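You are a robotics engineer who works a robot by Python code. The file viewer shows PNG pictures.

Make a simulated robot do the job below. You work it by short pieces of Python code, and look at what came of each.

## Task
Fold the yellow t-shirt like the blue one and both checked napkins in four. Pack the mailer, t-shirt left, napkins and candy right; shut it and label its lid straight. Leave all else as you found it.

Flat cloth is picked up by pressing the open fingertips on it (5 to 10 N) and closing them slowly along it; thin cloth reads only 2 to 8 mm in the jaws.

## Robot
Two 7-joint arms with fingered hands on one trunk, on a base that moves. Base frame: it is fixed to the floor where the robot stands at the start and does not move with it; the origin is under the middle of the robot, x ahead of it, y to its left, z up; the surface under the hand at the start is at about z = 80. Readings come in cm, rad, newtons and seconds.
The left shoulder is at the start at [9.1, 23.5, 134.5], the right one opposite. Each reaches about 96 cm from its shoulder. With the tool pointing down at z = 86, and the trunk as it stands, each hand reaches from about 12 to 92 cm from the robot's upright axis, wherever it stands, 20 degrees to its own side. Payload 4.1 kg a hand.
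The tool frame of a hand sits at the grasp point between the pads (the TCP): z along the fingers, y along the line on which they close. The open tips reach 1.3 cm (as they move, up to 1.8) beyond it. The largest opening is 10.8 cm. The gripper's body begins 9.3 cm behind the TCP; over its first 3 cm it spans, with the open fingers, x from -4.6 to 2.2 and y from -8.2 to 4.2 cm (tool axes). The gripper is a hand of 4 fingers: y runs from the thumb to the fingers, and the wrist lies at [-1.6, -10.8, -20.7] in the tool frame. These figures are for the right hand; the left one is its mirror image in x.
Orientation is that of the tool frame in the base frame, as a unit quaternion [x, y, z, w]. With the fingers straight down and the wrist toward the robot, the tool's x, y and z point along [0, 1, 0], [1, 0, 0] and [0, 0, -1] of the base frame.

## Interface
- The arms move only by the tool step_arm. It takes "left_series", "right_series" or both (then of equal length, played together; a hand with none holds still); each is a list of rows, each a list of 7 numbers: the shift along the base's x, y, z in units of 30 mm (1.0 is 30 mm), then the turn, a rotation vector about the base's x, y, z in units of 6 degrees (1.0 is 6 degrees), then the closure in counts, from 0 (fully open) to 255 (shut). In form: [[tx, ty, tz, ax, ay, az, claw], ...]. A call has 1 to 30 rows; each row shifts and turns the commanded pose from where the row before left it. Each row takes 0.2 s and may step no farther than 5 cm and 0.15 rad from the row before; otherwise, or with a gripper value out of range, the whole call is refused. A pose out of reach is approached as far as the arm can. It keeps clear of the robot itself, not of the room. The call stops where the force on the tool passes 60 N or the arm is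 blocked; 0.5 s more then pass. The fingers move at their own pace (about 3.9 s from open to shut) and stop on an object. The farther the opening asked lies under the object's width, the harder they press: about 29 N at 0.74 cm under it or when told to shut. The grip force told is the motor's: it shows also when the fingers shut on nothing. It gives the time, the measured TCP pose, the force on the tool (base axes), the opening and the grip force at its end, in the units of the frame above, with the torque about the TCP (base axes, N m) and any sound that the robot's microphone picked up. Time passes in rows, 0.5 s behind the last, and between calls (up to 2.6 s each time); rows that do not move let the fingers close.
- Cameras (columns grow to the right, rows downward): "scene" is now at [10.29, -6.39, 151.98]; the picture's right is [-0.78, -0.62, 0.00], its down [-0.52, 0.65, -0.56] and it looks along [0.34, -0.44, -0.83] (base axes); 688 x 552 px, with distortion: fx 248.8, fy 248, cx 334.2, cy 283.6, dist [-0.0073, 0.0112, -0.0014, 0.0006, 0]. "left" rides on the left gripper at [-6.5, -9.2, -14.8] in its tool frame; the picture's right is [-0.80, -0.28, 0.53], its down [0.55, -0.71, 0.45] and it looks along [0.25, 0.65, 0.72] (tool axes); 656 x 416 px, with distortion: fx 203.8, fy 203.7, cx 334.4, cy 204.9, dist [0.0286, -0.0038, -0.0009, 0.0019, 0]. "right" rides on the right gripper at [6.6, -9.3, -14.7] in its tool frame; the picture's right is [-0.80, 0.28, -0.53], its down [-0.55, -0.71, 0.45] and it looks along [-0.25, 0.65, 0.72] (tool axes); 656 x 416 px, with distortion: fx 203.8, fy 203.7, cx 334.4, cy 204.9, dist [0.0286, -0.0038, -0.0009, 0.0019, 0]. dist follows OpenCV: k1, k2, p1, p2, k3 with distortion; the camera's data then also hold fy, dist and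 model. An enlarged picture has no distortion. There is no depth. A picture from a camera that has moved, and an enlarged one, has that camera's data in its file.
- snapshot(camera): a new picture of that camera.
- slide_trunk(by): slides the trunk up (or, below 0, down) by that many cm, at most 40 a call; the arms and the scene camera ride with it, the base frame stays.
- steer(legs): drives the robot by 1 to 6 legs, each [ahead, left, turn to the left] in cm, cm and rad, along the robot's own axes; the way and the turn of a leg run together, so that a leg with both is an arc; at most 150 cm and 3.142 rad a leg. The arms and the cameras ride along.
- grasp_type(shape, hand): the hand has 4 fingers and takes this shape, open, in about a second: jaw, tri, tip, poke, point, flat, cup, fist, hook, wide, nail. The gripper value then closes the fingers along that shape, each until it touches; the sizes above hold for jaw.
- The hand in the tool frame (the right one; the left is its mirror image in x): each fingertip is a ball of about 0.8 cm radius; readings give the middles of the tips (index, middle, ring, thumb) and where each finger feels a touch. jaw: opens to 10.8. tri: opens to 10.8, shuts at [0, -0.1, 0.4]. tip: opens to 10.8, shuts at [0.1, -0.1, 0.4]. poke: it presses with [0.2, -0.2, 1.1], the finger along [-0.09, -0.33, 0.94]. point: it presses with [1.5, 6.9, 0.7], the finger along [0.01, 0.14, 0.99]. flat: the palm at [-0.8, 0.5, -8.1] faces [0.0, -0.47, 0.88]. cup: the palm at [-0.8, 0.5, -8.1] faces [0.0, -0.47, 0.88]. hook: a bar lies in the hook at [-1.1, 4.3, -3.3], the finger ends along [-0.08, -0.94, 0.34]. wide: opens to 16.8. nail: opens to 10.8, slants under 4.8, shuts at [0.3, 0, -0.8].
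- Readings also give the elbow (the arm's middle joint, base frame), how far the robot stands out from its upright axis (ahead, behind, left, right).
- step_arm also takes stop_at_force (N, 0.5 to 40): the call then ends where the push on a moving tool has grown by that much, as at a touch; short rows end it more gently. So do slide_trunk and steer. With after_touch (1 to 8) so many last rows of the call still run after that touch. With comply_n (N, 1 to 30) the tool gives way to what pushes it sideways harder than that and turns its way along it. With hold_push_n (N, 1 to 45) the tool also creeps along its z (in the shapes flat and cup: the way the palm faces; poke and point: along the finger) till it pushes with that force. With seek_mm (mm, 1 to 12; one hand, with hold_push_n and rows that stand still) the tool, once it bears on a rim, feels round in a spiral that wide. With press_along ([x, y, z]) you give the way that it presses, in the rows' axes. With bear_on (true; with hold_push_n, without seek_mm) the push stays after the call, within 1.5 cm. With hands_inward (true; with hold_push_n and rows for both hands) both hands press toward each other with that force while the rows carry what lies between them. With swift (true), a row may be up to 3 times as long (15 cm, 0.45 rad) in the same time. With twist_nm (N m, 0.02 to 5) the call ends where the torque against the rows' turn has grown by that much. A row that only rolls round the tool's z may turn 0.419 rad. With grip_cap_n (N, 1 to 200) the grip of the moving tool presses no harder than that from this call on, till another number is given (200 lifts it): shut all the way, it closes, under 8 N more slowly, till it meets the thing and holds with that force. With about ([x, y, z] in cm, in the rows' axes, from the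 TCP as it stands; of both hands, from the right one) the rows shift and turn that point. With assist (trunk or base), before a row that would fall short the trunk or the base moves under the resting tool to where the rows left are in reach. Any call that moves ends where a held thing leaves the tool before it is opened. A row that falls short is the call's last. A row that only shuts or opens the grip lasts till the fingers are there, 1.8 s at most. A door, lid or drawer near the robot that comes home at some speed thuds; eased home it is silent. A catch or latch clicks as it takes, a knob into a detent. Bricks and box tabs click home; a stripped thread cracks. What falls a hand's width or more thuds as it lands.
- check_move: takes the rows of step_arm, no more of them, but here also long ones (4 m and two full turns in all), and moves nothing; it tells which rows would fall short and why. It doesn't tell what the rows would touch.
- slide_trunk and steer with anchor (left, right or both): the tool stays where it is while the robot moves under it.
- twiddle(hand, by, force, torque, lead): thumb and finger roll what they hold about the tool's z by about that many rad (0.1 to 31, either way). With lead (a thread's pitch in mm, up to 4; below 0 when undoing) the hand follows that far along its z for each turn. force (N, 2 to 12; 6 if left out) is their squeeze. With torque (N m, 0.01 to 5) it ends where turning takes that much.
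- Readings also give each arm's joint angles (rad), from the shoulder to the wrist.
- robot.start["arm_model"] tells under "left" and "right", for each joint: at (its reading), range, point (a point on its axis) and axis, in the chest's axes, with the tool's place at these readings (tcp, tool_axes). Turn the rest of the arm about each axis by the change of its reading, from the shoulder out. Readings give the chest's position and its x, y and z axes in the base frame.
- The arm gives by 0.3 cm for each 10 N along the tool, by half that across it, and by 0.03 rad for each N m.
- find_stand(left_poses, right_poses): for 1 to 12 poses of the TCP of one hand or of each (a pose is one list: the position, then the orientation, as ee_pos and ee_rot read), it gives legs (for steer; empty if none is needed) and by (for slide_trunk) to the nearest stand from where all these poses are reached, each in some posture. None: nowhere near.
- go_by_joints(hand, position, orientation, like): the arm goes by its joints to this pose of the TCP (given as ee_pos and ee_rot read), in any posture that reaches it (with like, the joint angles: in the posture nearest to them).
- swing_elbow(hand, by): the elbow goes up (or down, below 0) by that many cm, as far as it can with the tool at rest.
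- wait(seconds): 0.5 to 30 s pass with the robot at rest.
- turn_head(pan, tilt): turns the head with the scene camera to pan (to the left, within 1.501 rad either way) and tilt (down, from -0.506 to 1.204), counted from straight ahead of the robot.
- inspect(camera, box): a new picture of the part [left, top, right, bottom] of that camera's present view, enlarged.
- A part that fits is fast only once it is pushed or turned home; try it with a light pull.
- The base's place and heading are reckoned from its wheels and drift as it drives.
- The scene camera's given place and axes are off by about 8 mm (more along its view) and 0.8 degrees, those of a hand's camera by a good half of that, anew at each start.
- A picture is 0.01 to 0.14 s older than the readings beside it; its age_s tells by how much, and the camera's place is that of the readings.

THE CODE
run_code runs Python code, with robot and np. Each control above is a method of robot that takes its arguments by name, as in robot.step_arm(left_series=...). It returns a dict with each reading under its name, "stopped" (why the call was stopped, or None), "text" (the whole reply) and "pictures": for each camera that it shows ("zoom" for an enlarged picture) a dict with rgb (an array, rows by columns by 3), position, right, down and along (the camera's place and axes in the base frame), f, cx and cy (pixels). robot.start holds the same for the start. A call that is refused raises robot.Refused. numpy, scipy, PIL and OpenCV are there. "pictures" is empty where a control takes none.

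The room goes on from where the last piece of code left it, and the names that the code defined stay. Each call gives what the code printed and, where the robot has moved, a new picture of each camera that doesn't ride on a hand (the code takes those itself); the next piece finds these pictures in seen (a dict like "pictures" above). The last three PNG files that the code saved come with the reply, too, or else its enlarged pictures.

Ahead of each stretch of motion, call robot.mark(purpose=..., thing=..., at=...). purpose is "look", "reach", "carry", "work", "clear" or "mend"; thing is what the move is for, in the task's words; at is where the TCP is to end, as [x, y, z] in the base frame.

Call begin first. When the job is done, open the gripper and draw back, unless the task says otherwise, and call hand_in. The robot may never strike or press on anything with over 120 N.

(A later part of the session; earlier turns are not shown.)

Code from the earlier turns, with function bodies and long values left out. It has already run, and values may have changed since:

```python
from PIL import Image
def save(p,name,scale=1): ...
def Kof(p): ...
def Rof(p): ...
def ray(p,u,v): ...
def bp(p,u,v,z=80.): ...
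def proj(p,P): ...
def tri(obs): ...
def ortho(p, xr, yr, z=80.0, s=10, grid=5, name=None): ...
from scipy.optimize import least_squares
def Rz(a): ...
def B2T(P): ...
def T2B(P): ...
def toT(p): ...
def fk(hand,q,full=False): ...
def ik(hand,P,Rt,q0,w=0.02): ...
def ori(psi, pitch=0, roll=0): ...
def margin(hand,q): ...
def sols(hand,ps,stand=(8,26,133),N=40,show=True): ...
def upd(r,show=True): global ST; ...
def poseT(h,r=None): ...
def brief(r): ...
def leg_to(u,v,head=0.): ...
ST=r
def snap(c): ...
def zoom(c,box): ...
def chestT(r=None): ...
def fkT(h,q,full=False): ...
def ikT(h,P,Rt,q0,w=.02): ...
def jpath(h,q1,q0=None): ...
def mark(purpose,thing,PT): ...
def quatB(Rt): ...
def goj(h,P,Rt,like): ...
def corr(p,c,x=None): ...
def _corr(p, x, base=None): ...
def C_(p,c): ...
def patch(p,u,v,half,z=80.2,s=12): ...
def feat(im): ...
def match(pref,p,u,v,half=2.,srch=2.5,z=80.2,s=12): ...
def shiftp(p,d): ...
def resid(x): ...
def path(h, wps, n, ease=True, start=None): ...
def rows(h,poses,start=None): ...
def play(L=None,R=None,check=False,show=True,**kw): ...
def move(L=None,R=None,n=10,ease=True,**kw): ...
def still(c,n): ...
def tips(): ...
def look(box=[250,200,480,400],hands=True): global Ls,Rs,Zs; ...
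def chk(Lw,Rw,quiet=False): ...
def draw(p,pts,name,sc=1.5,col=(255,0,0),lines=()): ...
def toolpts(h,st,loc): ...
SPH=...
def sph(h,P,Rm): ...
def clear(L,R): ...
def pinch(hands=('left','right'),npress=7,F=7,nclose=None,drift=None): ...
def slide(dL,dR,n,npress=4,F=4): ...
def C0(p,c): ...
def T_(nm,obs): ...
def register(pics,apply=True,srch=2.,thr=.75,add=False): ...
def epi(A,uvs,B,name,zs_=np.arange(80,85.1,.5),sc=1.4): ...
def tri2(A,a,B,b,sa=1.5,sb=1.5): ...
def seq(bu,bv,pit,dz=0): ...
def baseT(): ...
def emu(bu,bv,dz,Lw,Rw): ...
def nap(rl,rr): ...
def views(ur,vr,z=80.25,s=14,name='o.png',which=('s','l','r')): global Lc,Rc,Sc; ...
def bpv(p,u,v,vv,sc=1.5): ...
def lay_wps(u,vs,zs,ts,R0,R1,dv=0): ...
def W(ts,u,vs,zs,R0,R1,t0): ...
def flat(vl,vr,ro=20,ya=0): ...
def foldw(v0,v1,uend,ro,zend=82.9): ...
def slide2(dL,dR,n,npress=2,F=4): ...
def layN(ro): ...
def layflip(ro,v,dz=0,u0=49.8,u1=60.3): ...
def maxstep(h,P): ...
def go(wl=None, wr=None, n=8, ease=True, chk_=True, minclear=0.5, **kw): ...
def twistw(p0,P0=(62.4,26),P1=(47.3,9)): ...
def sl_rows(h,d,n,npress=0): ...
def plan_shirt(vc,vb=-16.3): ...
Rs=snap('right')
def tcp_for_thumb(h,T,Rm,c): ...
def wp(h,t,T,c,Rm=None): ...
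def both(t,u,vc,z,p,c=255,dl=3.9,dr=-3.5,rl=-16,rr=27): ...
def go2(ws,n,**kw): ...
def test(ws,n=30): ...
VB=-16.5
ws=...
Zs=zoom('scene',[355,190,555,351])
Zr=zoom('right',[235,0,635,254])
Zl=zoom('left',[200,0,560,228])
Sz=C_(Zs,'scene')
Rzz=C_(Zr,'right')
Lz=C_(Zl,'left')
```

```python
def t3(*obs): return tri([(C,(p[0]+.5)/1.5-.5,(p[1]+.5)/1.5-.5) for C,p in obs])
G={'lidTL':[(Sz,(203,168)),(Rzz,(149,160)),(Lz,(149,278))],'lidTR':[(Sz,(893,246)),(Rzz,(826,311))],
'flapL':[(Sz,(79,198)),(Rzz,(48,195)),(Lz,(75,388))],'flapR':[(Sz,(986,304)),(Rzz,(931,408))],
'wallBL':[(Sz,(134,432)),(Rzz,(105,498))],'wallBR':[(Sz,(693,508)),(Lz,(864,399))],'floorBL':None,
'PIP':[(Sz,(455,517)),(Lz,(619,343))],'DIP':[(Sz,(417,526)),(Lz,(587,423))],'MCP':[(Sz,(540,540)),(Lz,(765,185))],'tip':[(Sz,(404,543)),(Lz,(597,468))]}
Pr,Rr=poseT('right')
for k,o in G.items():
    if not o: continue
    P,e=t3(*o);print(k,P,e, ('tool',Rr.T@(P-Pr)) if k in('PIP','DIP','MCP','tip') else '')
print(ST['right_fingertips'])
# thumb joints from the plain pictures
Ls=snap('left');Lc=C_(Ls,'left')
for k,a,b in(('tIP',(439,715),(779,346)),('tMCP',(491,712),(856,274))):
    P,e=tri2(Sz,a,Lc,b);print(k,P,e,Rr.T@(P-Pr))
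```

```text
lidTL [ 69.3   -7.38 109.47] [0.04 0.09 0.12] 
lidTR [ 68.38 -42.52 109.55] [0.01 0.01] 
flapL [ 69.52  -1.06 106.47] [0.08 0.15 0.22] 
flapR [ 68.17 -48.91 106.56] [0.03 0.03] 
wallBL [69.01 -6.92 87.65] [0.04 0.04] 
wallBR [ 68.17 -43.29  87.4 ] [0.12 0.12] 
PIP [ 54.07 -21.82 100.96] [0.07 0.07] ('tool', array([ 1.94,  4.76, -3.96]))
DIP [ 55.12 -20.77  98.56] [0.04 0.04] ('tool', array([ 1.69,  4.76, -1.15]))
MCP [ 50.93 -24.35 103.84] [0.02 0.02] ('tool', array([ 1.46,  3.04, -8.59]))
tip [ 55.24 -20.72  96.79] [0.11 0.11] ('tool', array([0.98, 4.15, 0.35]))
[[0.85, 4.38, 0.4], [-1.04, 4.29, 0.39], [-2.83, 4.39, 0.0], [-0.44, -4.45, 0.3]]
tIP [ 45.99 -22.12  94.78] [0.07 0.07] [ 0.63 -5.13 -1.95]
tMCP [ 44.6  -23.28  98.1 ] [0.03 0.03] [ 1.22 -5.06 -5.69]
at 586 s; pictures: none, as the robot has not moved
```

```python
BO=np.array([68.8,-24.97,0]);BY=-1.5
def bx(a,l,z): return BO+Rz(np.radians(BY))@np.array([a,l,z],float)
def thumb_t(h,c): sx=1 if h=='right' else -1;return np.array([sx*(-.7+.8*c/255),-(6.1-5.2*c/255),.3])
def ring_t(h,c): sx=1 if h=='right' else -1;return np.array([sx*-2.8,6.2-5.4*c/255,0.])
def hand_pts(h,c):
    sx=1 if h=='right' else -1;I=lambda a,b,d:np.array([np.interp(c,[0,85,255],[a[k],b[k],d[k]]) for k in(0,1)])
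    out=[]
    for x0,x1,dz in((1.0,.9,0),(-1.05,-1,0),(-3.1,-2.8,-.4)):
        J=[np.r_[x0,3.0,-8.6],np.r_[x0,I((5.4,-4.3),(4.76,-3.96),(3.2,-3.6))],np.r_[x1,I((6.1,-1.3),(4.76,-1.15),(1.95,-.9))],np.r_[x1,6.15-5.35*c/255,.4]]
        J=[j+[0,0,dz] for j in J]
        for k,(a,b) in enumerate(zip(J,J[1:])):
            for s in np.linspace(0,1,4): out.append(np.r_[a+(b-a)*s,[1.1,.95,.85][k]])
    J=[np.r_[0,-2.5,-9.5],np.r_[-.2,I((-5.5,-5.9),(-5.06,-5.7),(-3.8,-5.3))],np.r_[-.4,I((-6.3,-2.1),(-5.13,-1.95),(-2.4,-1.6))],thumb_t('right',c)]
    for k,(a,b) in enumerate(zip(J,J[1:])):
        for s in np.linspace(0,1,5): out.append(np.r_[a+(b-a)*s,[2.0,1.15,.9][k]])
    out+=list(SPH[:4]);out=np.array(out);out[:,0]*=sx;return out
def flap_thumb(al,rho,off=1.0):
    a=np.radians(al);return .15-rho*np.sin(a)+off*np.cos(a),17.45+rho*np.cos(a)+off*np.sin(a)
def dust_pose(h,T,F=None,psi=None,c=None,z=99.5,tilt=45):
    s=1 if h=='left' else -1;Tw=bx(T[0],s*T[1],z)
    mk=lambda p:ori(-s*p+BY,0,s*tilt)
    if F is not None:
        Fw=bx(F[0],s*F[1],0)
        x=least_squares(lambda x:(Tw+mk(x[0])@(ring_t(h,x[1])-thumb_t(h,x[1]))-Fw)[:2],[105,100]).x;psi,c=x
    Rm=mk(psi);return Tw-Rm@thumb_t(h,c),Rm,c,psi
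BR=(-1.0,15.5)
for al in (0,10,20,30,40):
    p=dust_pose('left',flap_thumb(al,5.9),BR);print(al,p[0],round(p[2]),round(p[3]))
def dust_seq(h):
    p0=dust_pose(h,flap_thumb(0,5.9),BR)
    pre=dust_pose(h,(-6,26.5),psi=p0[3]-5,c=50);inn=dust_pose(h,(1.3,25.6),(-1.5,15.3))
    seq=[pre,inn,p0]+[dust_pose(h,flap_thumb(al,5.9-al/100),BR) for al in(12,24,36)]
    ps,c=seq[-1][3],seq[-1][2]
    seq+=[dust_pose(h,flap_thumb(al,5.3),psi=ps,c=c) for al in(50,65,80,97)]
    return seq
SL=dust_seq('left');SR=dust_seq('right')
for a,b in zip(SL,SR): print(a[0],b[0],round(a[2]),round(a[3]))
chk([(p[0],p[1]) for p in SL],None);chk(None,[(p[0],p[1]) for p in SR])
```

```text
0 [68.3  -4.98 99.45] 103 116
10 [67.72 -5.06 99.45] 107 109
20 [67.16 -5.25 99.46] 111 102
30 [66.63 -5.53 99.48] 116 95
40 [66.15 -5.89 99.49] 123 87
[61.   -2.79 99.33] [ 59.85 -46.71  99.33] 50 111
[68.06 -3.96 99.31] [ 66.97 -45.91  99.31] 41 113
[68.3  -4.98 99.45] [ 67.25 -44.91  99.45] 103 116
[67.62 -5.15 99.46] [ 66.59 -44.71  99.46] 110 108
[67.   -5.44 99.48] [ 65.98 -44.38  99.48] 119 100
[66.45 -5.85 99.5 ] [ 65.45 -43.94  99.5 ] 128 92
[65.46 -6.72 99.5 ] [ 64.51 -43.02  99.5 ] 128 92
[64.47 -7.72 99.5 ] [ 63.57 -41.97  99.5 ] 128 92
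[63.77 -8.94 99.5 ] [ 62.94 -40.71  99.5 ] 128 92
[ 63.39 -10.49  99.5 ] [ 62.64 -39.14  99.5 ] 128 92
    every row is in reach
    every row is in reach
at 586 s; pictures: scene
```

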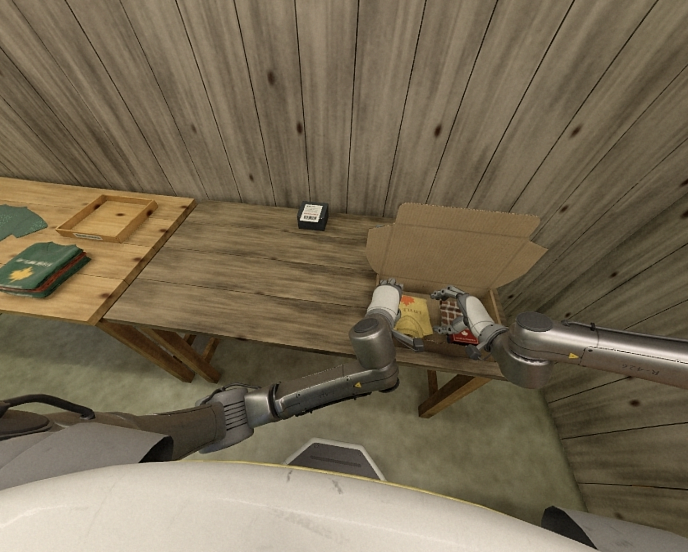

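```python
def rect_d(P,o,e1,l1,e2,l2):
    d=P-o;a=np.clip(d@e1,*l1);b=np.clip(d@e2,*l2);return np.linalg.norm(d-np.outer(a,e1)-np.outer(b,e2),axis=1)-.15
def boxd(h,P,Rm,c,al=0,th=0,tk=0):
    H=hand_pts(h,c);W=(P+H[:,:3]@Rm.T-BO)@Rz(np.radians(BY));W[:,2]-=87.5;r=H[:,3]
    t=np.radians(th);S=np.array([-np.sin(t),0,np.cos(t)]);N=np.array([-np.cos(t),0,-np.sin(t)]);V=np.array([0,1.,0]);o=np.array([.15,0,0])
    out={'lid':rect_d(W,o,V,(-17.57,17.57),S,(0,22))-r}
    k=np.radians(tk);out['tuck']=rect_d(W,o+22*S,V,(-17.2,17.2),S*np.cos(k)+N*np.sin(k),(0,6.4))-r
    a=np.radians(al)
    for nm,s in(('fl',1),('fr',-1)): out[nm]=rect_d(W,o+s*17.45*V,s*V*np.cos(a)+N*np.sin(a),(0,6.45),S,(7,19.5))-r
    out['rim']=np.minimum.reduce([rect_d(W,np.array([-22.,0,0]),V,(-19.3,19.3),np.array([0,0,1.]),(-7,0))]+[rect_d(W,np.array([0,s*18.7,0]),np.array([1.,0,0]),(-22,0),np.array([0,0,1.]),(-7,0))-.35 for s in(1,-1)])-r
    return {k:(round(float(v.min()),2),int(v.argmin())) for k,v in out.items()}
for p,al in zip(SL,(0,0,0,12,24,36,50,65,80,97)): print(al,boxd('left',p[0],p[1],p[2],al))
WL=[(.45,[53,-5,100],ori(-55,12,8),70),(1,SL[0][0],SL[0][1],50)];WR=[(.45,[52,-36,100],ori(55,12,-5),70),(1,SR[0][0],SR[0][1],50)]
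L=path('left',WL,22);R=path('right',WR,22);print(maxstep('left',L),maxstep('right',R),clear(L,R))
print([min(v[0] for v in boxd('left',*p).values()) for p in L]);print([min(v[0] for v in boxd('right',*p).values()) for p in R])
play(L,R,check=True)
```

```text
0 {'lid': (7.5, 35), 'tuck': (10.8, 35), 'fl': (5.63, 50), 'fr': (33.99, 35), 'rim': (9.64, 11)}
0 {'lid': (0.63, 35), 'tuck': (5.04, 26), 'fl': (1.0, 50), 'fr': (31.83, 35), 'rim': (9.82, 11)}
0 {'lid': (0.14, 35), 'tuck': (4.75, 26), 'fl': (-0.53, 48), 'fr': (32.0, 35), 'rim': (9.89, 11)}
12 {'lid': (0.14, 35), 'tuck': (4.92, 26), 'fl': (-0.49, 48), 'fr': (31.81, 31), 'rim': (9.96, 11)}
24 {'lid': (0.15, 35), 'tuck': (5.02, 26), 'fl': (-0.46, 45), 'fr': (31.61, 31), 'rim': (10.05, 11)}
36 {'lid': (0.15, 35), 'tuck': (4.98, 27), 'fl': (-0.44, 45), 'fr': (31.17, 27), 'rim': (10.15, 11)}
50 {'lid': (1.12, 35), 'tuck': (5.64, 27), 'fl': (-0.26, 45), 'fr': (30.42, 27), 'rim': (10.43, 11)}
65 {'lid': (2.08, 35), 'tuck': (6.36, 27), 'fl': (-0.05, 50), 'fr': (29.58, 27), 'rim': (10.75, 50)}
80 {'lid': (2.75, 35), 'tuck': (6.89, 27), 'fl': (-0.05, 50), 'fr': (28.46, 27), 'rim': (10.62, 50)}
97 {'lid': (3.08, 35), 'tuck': (7.17, 27), 'fl': (-0.05, 50), 'fr': (25.42, 27), 'rim': (10.63, 50)}
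(np.float64(0.9582906273829654), np.float64(0.12042320288044404)) (np.float64(1.7176293828459608), np.float64(0.12214095925909177)) [ 7.6 10.  11.7 13.6 15.6 17.3 19.1 20.8 22.3 23.4 24.9 26.4 28.1 29.7 31.3 32.8 34.2 34.9 35.5 36.1 36.5 36.9]
[4.71, 5.23, 5.83, 6.26, 6.85, 7.61, 8.48, 9.36, 10.17, 10.57, 10.5, 10.36, 10.15, 9.89, 9.6, 9.28, 8.94, 8.61, 8.06, 7.13, 6.31, 5.63]
[4.73, 5.23, 5.81, 6.48, 7.21, 7.98, 8.76, 9.49, 10.15, 10.35, 10.0, 9.87, 9.98, 10.25, 10.01, 9.63, 9.23, 8.82, 7.86, 6.97, 6.22, 5.63]
every row is in reach
left fingertips at the last pose, as now bent (base frame): [[52.4, -27.5, 98.4], [53.2, -28.3, 99.7], [54.0, -29.2, 101.3], [59.1, -21.8, 99.5]]
right fingertips at the last pose, as now bent (base frame): [[38.0, -60.7, 98.4], [39.4, -60.7, 99.8], [40.4, -60.7, 101.3], [38.6, -69.4, 99.5]]
at 586 s; pictures: scene
```

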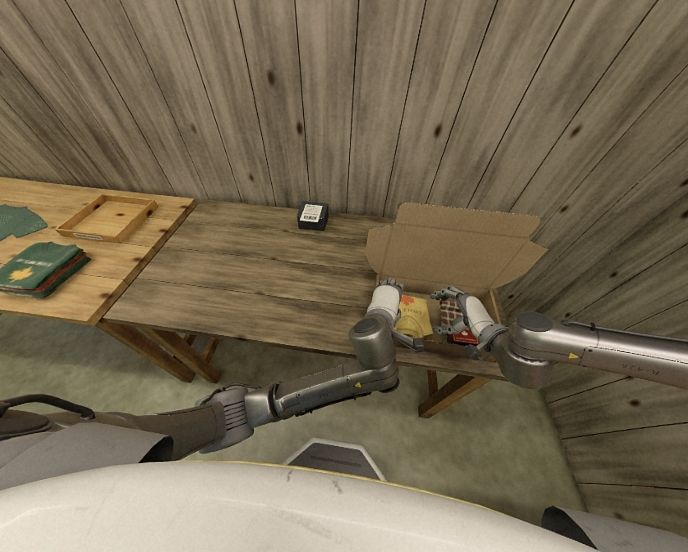

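```python
mark('reach','mailer lid dust flaps',SL[1][0])
WL=[(.38,[53,-5,100],ori(-55,12,8),70),(.82,SL[0][0],SL[0][1],50),(1,SL[1][0],SL[1][1],41)]
WR=[(.38,[52,-36,100],ori(55,12,-5),70),(.82,SR[0][0],SR[0][1],50),(1,SR[1][0],SR[1][1],41)]
r=go(WL,WR,n=23)
tips()
look([335,190,585,390])
```

```text
rows 23 clear 7.9
t 591.0 stopped: None | robot [-0.82, 1.69, -0.375] chest z 133.1
  left T [68.02 -3.89 99.39] y [-0.41 -0.91  0.  ] z [ 0.65 -0.29 -0.71] F [ 0.35 -0.61 -0.7 ] open 9.2 grip 0.1 
      q [ 1.32  0.7  -1.73  1.67  0.82 -0.09 -0.43] elbow [ 43.  38. 129.]
  right T [ 66.91 -45.9   99.35] y [-0.36  0.93 -0.  ] z [ 0.66  0.25 -0.71] F [ 0.3  -1.28  0.6 ] open 9.02 grip 0.1 
      q [ 0.72  1.22 -0.77  1.2   2.37 -1.11 -2.44] elbow [ 25. -56. 126.]
  * left joints allow a turn about the tool's z of: [2.269, -1.396]
  * right joints allow a turn about the tool's z of: [2.269, -6.109]
left 9.2 [[-0.77, 5.35, 0.5], [0.97, 5.27, 0.33], [2.78, 5.28, 0.0], [0.59, -5.3, 0.26]]
right 9.02 [[0.9, 5.34, 0.47], [-1.04, 5.34, 0.4], [-2.83, 5.25, 0.15], [-0.63, -5.27, 0.28]]
at 591 s; pictures: scene, l.png, r.png, s.png
```

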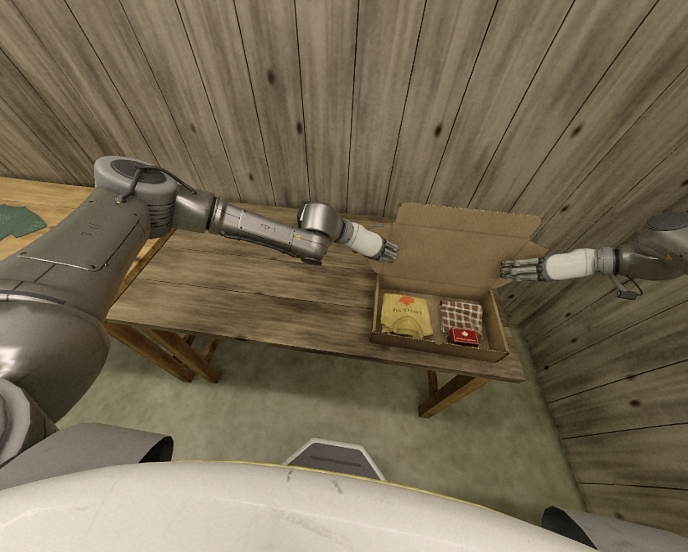

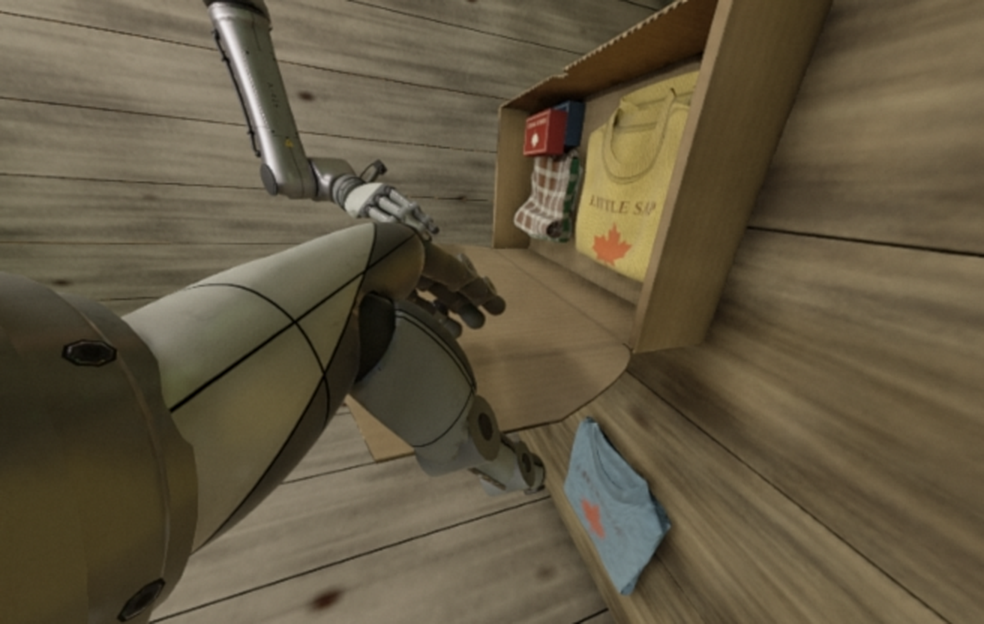

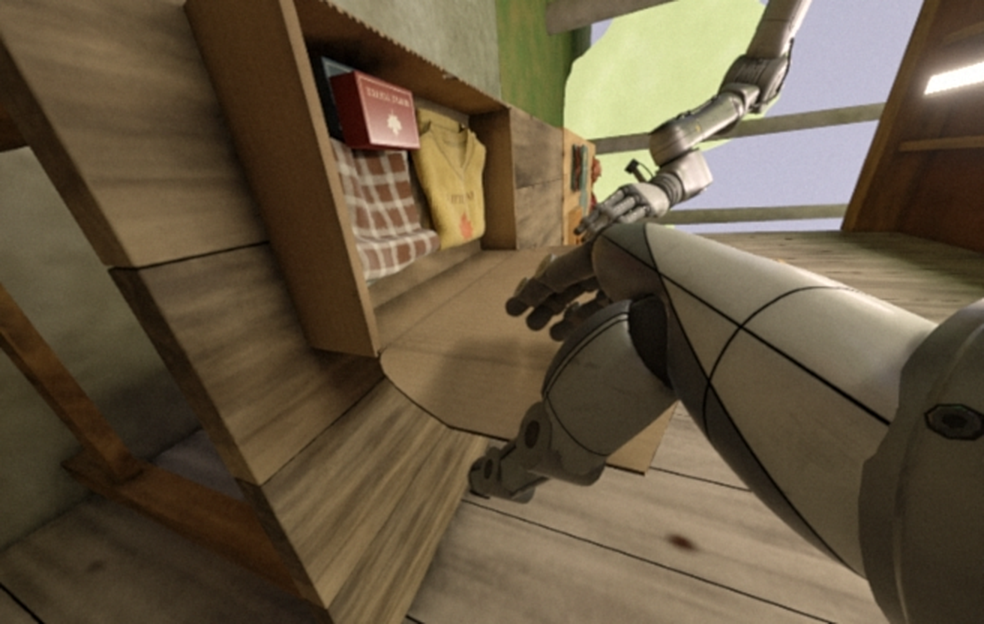

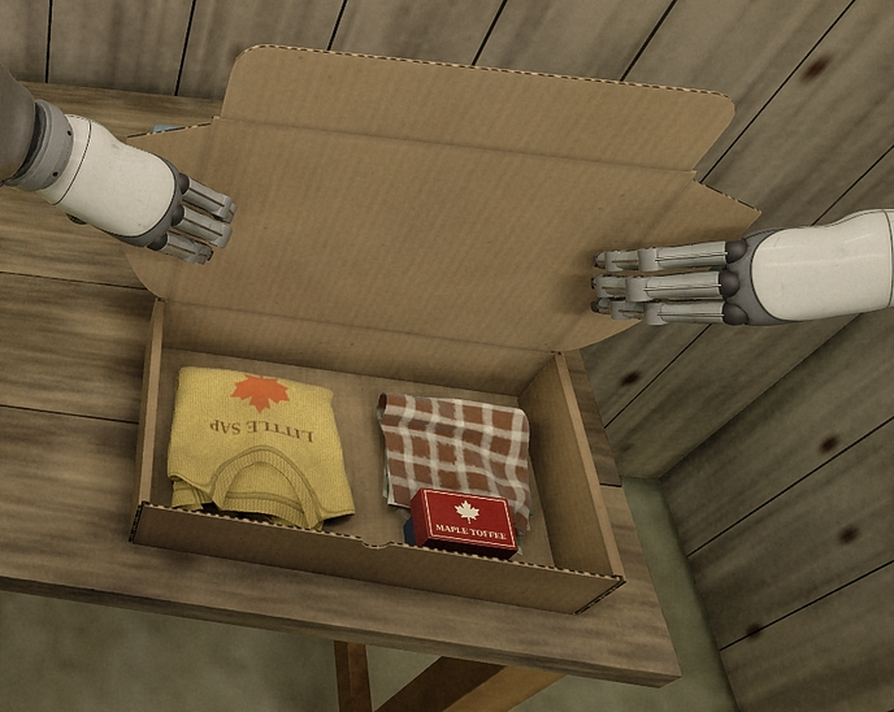

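```python
Lc=C_(Ls,'left');Rc=C_(Rs,'right')
print(t3((Sz,(79,198)),(Lc,(376,462))),bx(0,23.93,106.5));print(t3((Sz,(986,304)),(Rc,(645,474))),bx(0,-23.93,106.5))
pts=[bx(0,s*23.93,z) for s in(1,-1) for z in(106.5,99.5,96)]+[bx(0,s*18.2,87.5) for s in(1,-1)]
draw(Lc,pts,'l.png');draw(Rc,pts,'r.png')
Z=zoom('scene',[365,275,515,365]);Zc=C_(Z,'scene');Image.fromarray(ortho(Zc,(44,72),(-46,-3),z=82,s=22,grid=5)).save('o.png')
```

```text
(array([ 69.58,  -0.98, 106.43]), array([0., 0.])) [ 69.43  -1.05 106.5 ]
(array([ 68.47, -49.16, 106.41]), array([0.08, 0.08])) [ 68.17 -48.89 106.5 ]
at 591 s; pictures: l.png, r.png, o.png
```

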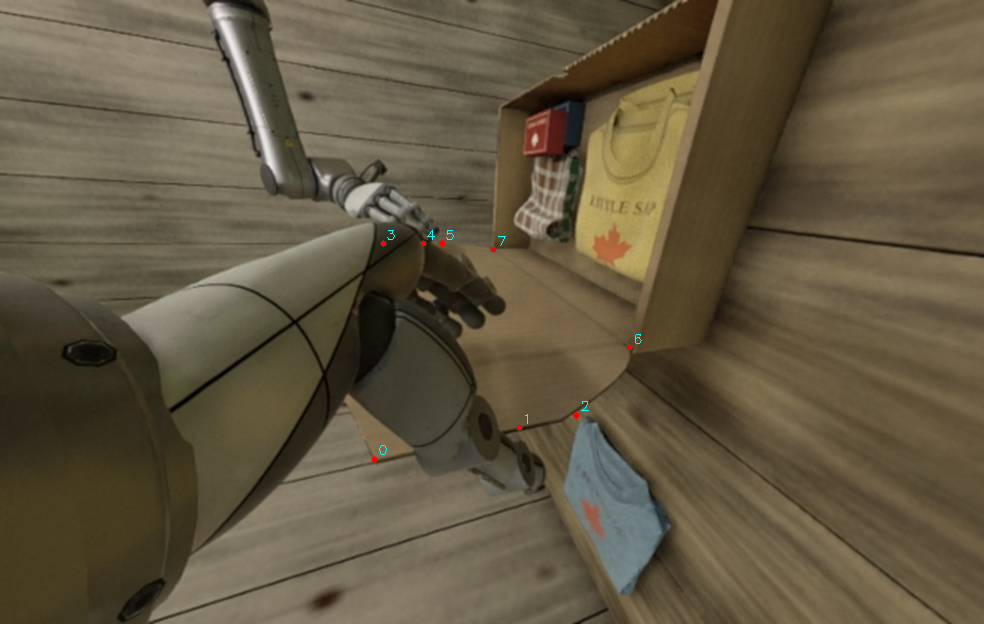

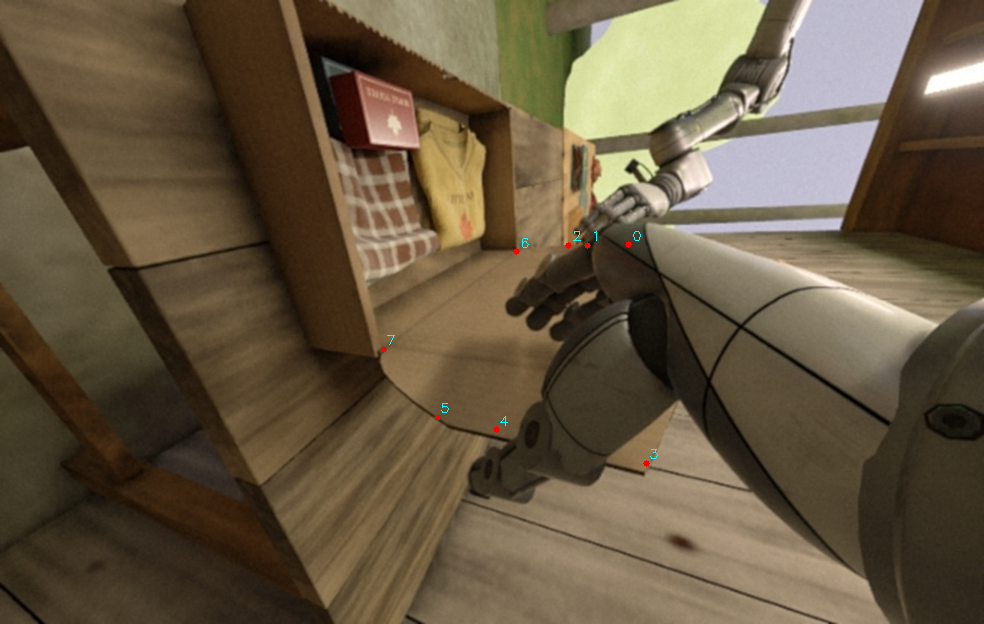

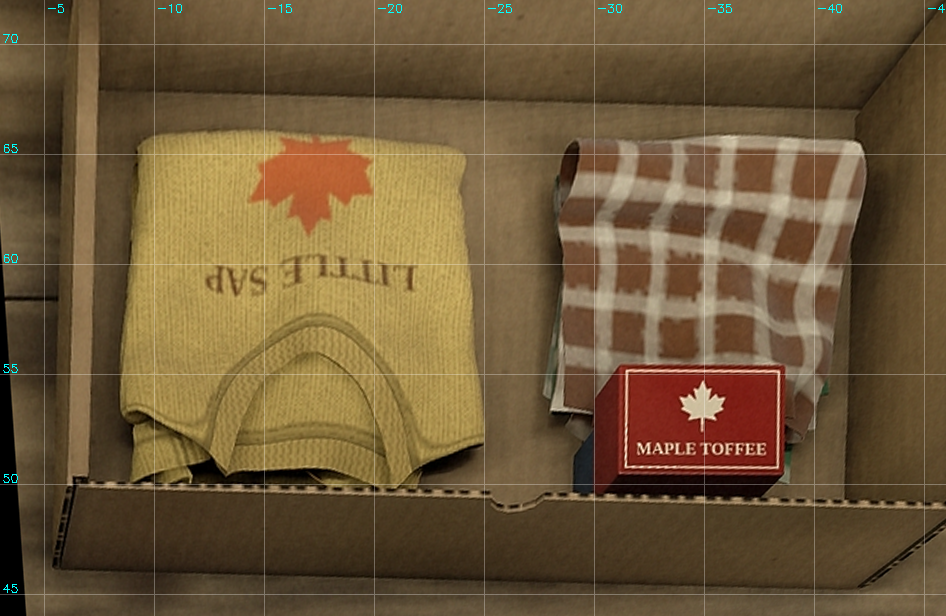

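```python
OFF={'left':np.array([.1,.05,0]),'right':np.array([.25,-.2,0])}
def dust_w(h,als,ts):
    out=[]
    ref=dust_pose(h,flap_thumb(36,5.9),BR)
    for al,t in zip(als,ts):
        rho=np.interp(al,[0,36,60,120],[6.25,5.9,5.4,5.3])
        p=dust_pose(h,flap_thumb(al,rho),BR) if al<=36 else dust_pose(h,flap_thumb(al,rho),psi=ref[3],c=ref[2])
        out.append((t,p[0]+OFF[h],p[1],p[2]))
    return out
als=(0,12,24,36,50);ts=(.3,.47,.64,.82,1)
mark('work','mailer lid dust flaps',dust_w('left',als,ts)[-1][1])
r=go(dust_w('left',als,ts),dust_w('right',als,ts),n=14,ease=False,grip_cap_n=10,stop_at_force=12)
print([l for l in r['text'].split('\n') if 'touch' in l or 'sound' in l])
look([335,190,585,390])
```

```text
rows 14 clear 27.8
t 594.7 stopped: stopped in row 14 (left hand): the held thing left the tool; the commanded pose is now the measured one | robot [-0.82, 1.69, -0.375] chest z 133.09
  left T [65.48 -6.51 99.38] y [-0.03 -1.   -0.  ] z [ 0.7  -0.02 -0.71] F [ 1.15  1.97 -1.5 ] open 6.03 grip 0.1 
      q [ 0.97  0.55 -1.32  1.79  0.33 -0.71 -0.09] elbow [ 39.  36. 116.]
  right T [ 64.67 -43.33  99.4 ] y [0.02 1.   0.01] z [ 0.71 -0.01 -0.71] F [ 0.47 -3.05  0.1 ] open 5.93 grip 0.0 
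      q [ 0.67  1.42 -0.96  1.71  2.26 -0.43 -1.98] elbow [ 20. -59. 130.]
  * left_touch: [-, -, -, [0.2, -3.71, -0.94]]
  * right_touch: [-, -, -, [-0.07, -3.76, -1.43]]
  * left joints allow a turn about the tool's z of: [2.793, -1.222]
  * right joints allow a turn about the tool's z of: [2.094, -4.014]
  * stopped in row 14 (left hand): the held thing left the tool; the commanded pose is now the measured one
['left_touch: [-, -, -, [0.2, -3.71, -0.94]]', 'right_touch: [-, -, -, [-0.07, -3.76, -1.43]]']
at 595 s; pictures: scene, l.png, r.png, s.png
```

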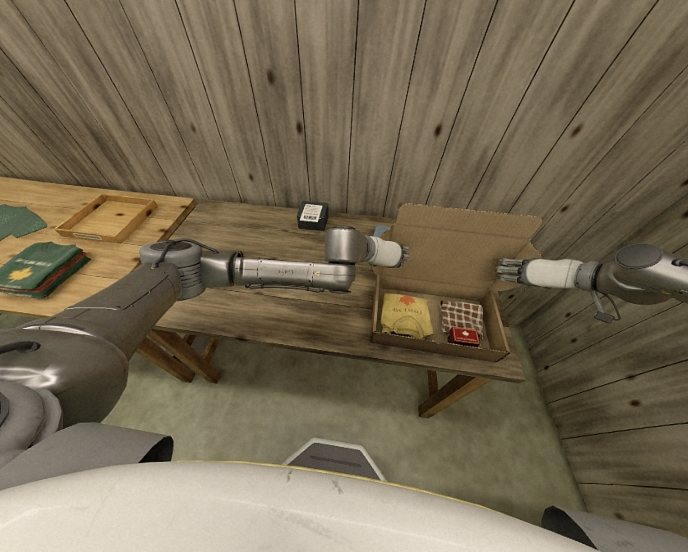

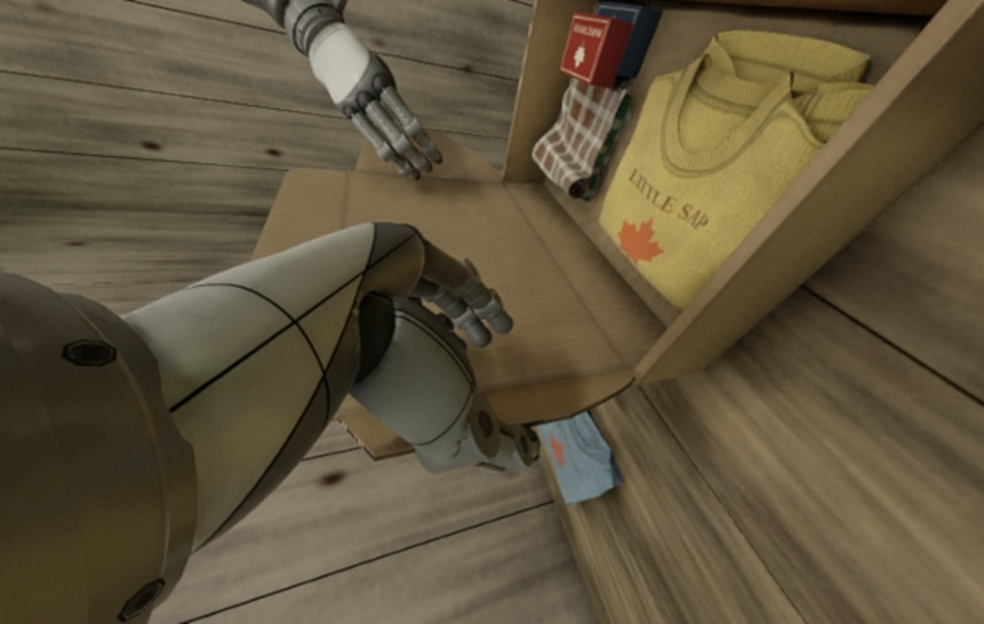

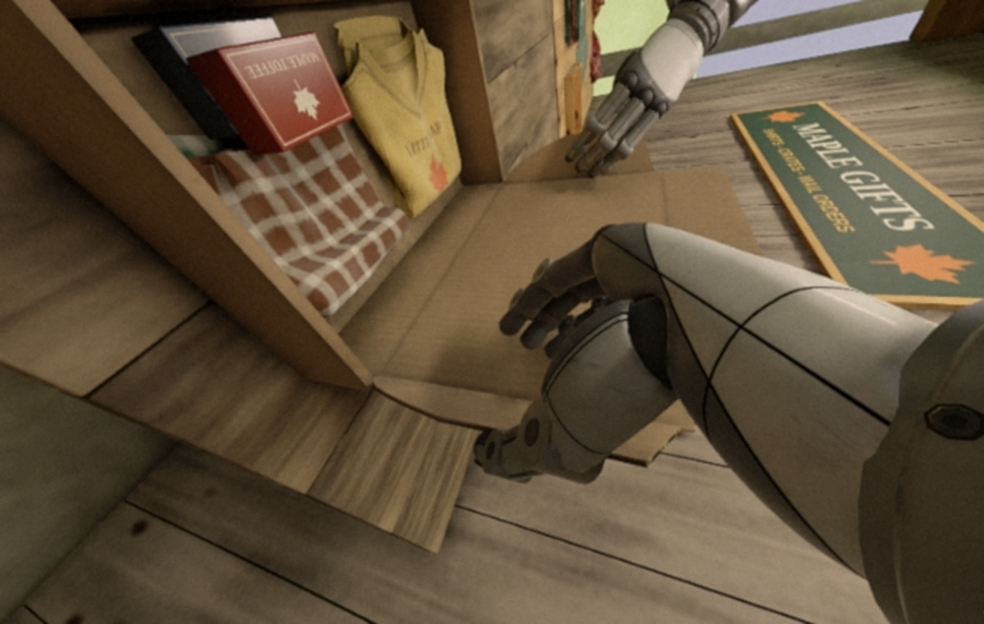

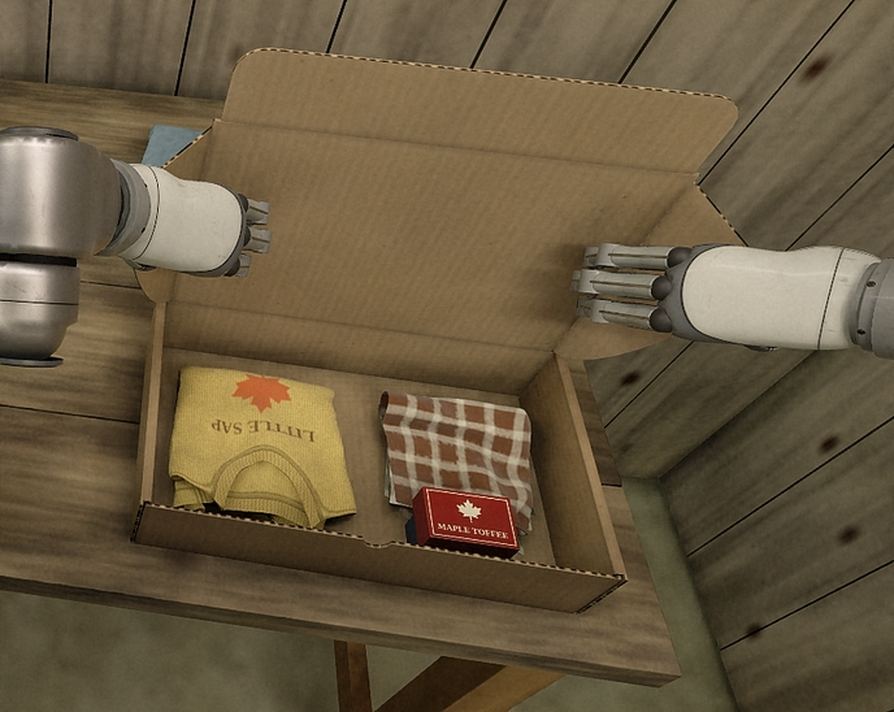

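```python
als=(65,80,100);ts=(.3,.6,1)
mark('work','mailer lid dust flaps',dust_w('left',als,ts)[-1][1])
r=go(dust_w('left',als,ts),dust_w('right',als,ts),n=8,ease=True)
print([l for l in r['text'].split('\n') if 'touch' in l or 'sound' in l])
Z1=zoom('scene',[335,190,585,390]);save(Z1,'s1.png',1.3);L1=snap('left');R1=snap('right');save(L1,'l.png',1.5);save(R1,'r.png',1.5)
```

```text
rows 8 clear 19.2
t 596.9 stopped: None | robot [-0.82, 1.69, -0.375] chest z 133.1
  left T [ 63.54 -10.87  99.48] y [-0.03 -1.   -0.  ] z [ 0.7  -0.02 -0.71] F [-1.    3.58 -1.2 ] open 5.67 grip 0.0 
      q [ 0.97  0.45 -1.32  1.77  0.28 -0.79 -0.06] elbow [ 40.  33. 115.]
  right T [ 62.93 -38.96  99.47] y [ 0.03  1.   -0.  ] z [ 0.71 -0.02 -0.71] F [ 1.99 -4.16  0.5 ] open 5.67 grip 0.0 
      q [ 0.81  1.47 -1.2   1.9   2.03 -0.22 -1.71] elbow [ 21. -59. 133.]
  * left_touch: [-, -, -, [0.44, -2.96, 0.34]]
  * right_touch: [-, -, -, [-0.48, -3.04, 0.43]]
  * left joints allow a turn about the tool's z of: [2.618, -1.222]
  * right joints allow a turn about the tool's z of: [6.283, -4.014]
['left_touch: [-, -, -, [0.44, -2.96, 0.34]]', 'right_touch: [-, -, -, [-0.48, -3.04, 0.43]]']
at 597 s; pictures: scene, s1.png, l.png, r.png
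```

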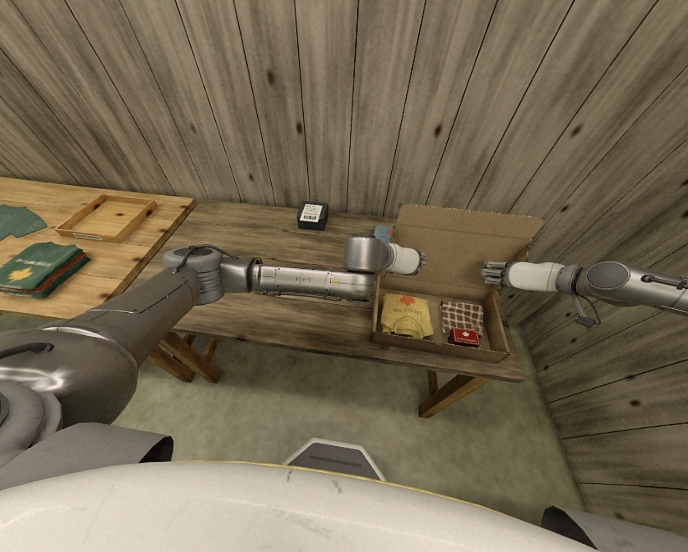

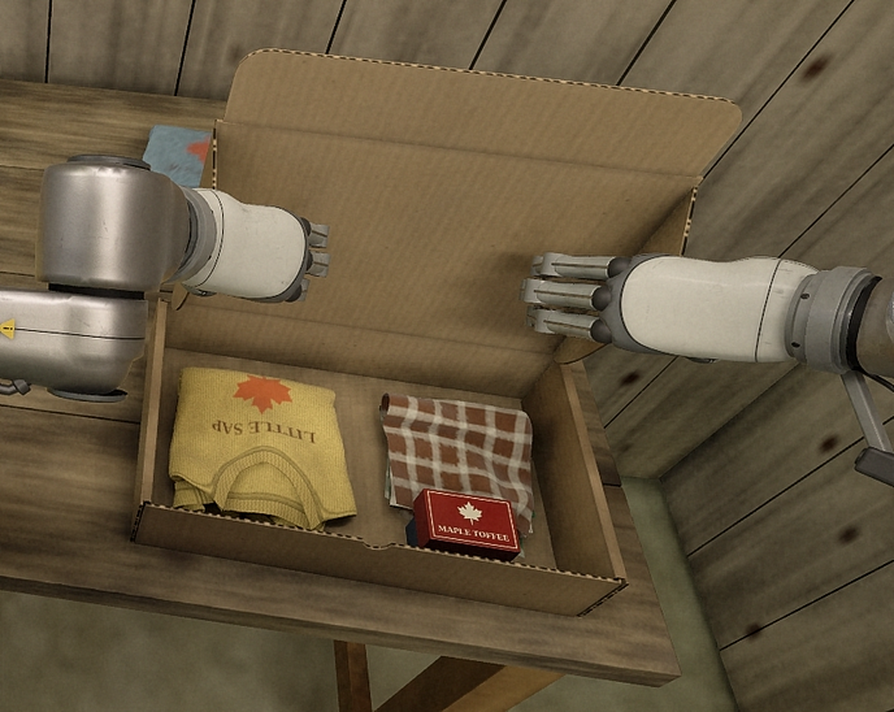

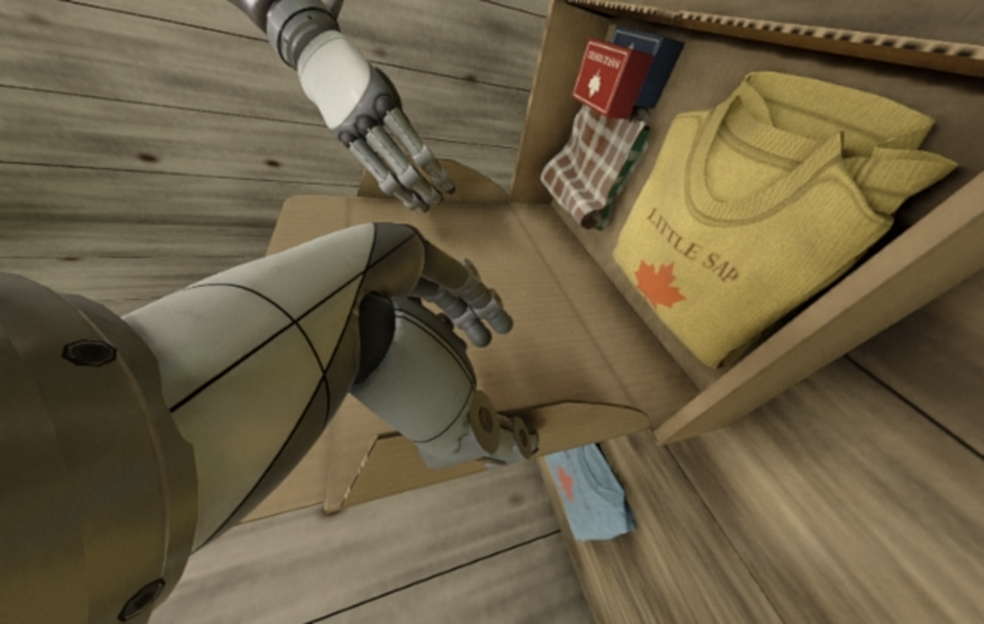

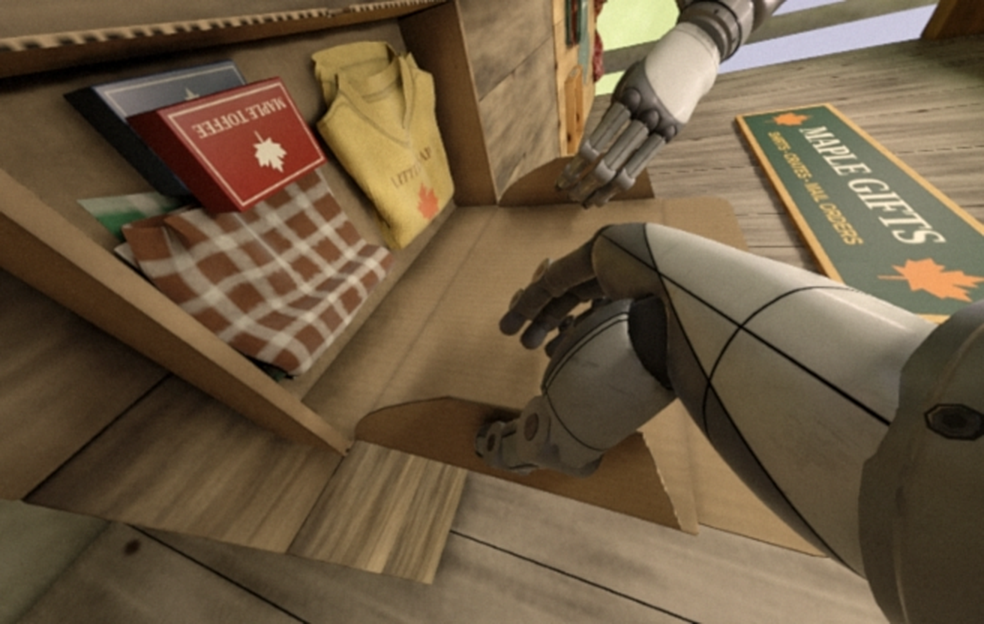

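```python
def flap_angles(Lc,pl,Rc,pr):
    out=[]
    for C,p,s in((Lc,pl,1),(Rc,pr,-1)):
        if p is None: continue
        def f(x):
            a=np.radians(x[0]);t=np.radians(x[1]);h=19.0;n=6.45*np.sin(a)
            P=bx(.15-h*np.sin(t)-n*np.cos(t),s*(17.45+6.45*np.cos(a)),87.5+h*np.cos(t)-n*np.sin(t))
            return (proj(C,[P])[0]+.5)*1.5-.5-np.array(p)
        r_=least_squares(f,[90,0]);out.append((np.round(r_.x,1),np.round(r_.fun,1)))
    return out
print(flap_angles(C_(L1,'left'),(378,435),C_(R1,'right'),(642,432)))
als=(85,72);ts=(.5,1)
mark('work','mailer lid dust flaps',dust_w('left',als,ts)[-1][1])
r=go(dust_w('left',als,ts),dust_w('right',als,ts),n=5,ease=True)
print([l for l in r['text'].split('\n') if 'touch' in l or 'sound' in l])
look([335,190,585,390])
```

```text
[(array([97.1,  1.3]), array([0., 0.])), (array([97.8,  1.2]), array([-0.,  0.]))]
rows 5 clear 20.1
t 599.0 stopped: None | robot [-0.82, 1.69, -0.375] chest z 133.09
  left T [64.1  -8.46 99.49] y [-0.03 -1.    0.  ] z [ 0.71 -0.02 -0.7 ] F [-1.28  0.78  0.8 ] open 5.69 grip 0.0 
      q [ 0.96  0.51 -1.31  1.8   0.28 -0.76 -0.07] elbow [ 39.  35. 115.]
  right T [ 63.5  -41.38  99.5 ] y [0.02 1.   0.  ] z [ 0.71 -0.01 -0.71] F [ 0.54 -2.69  1.1 ] open 5.72 grip 0.0 
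      q [ 0.69  1.45 -1.02  1.8   2.16 -0.35 -1.87] elbow [ 20. -60. 131.]
  * left_touch: [-, -, -, [0.24, -3.16, -0.34]]
  * right_touch: [-, -, -, [-0.23, -3.09, 0.08]]
  * left joints allow a turn about the tool's z of: [2.618, -1.222]
  * right joints allow a turn about the tool's z of: [2.094, -4.014]
['left_touch: [-, -, -, [0.24, -3.16, -0.34]]', 'right_touch: [-, -, -, [-0.23, -3.09, 0.08]]']
at 599 s; pictures: scene, l.png, r.png, s.png
```

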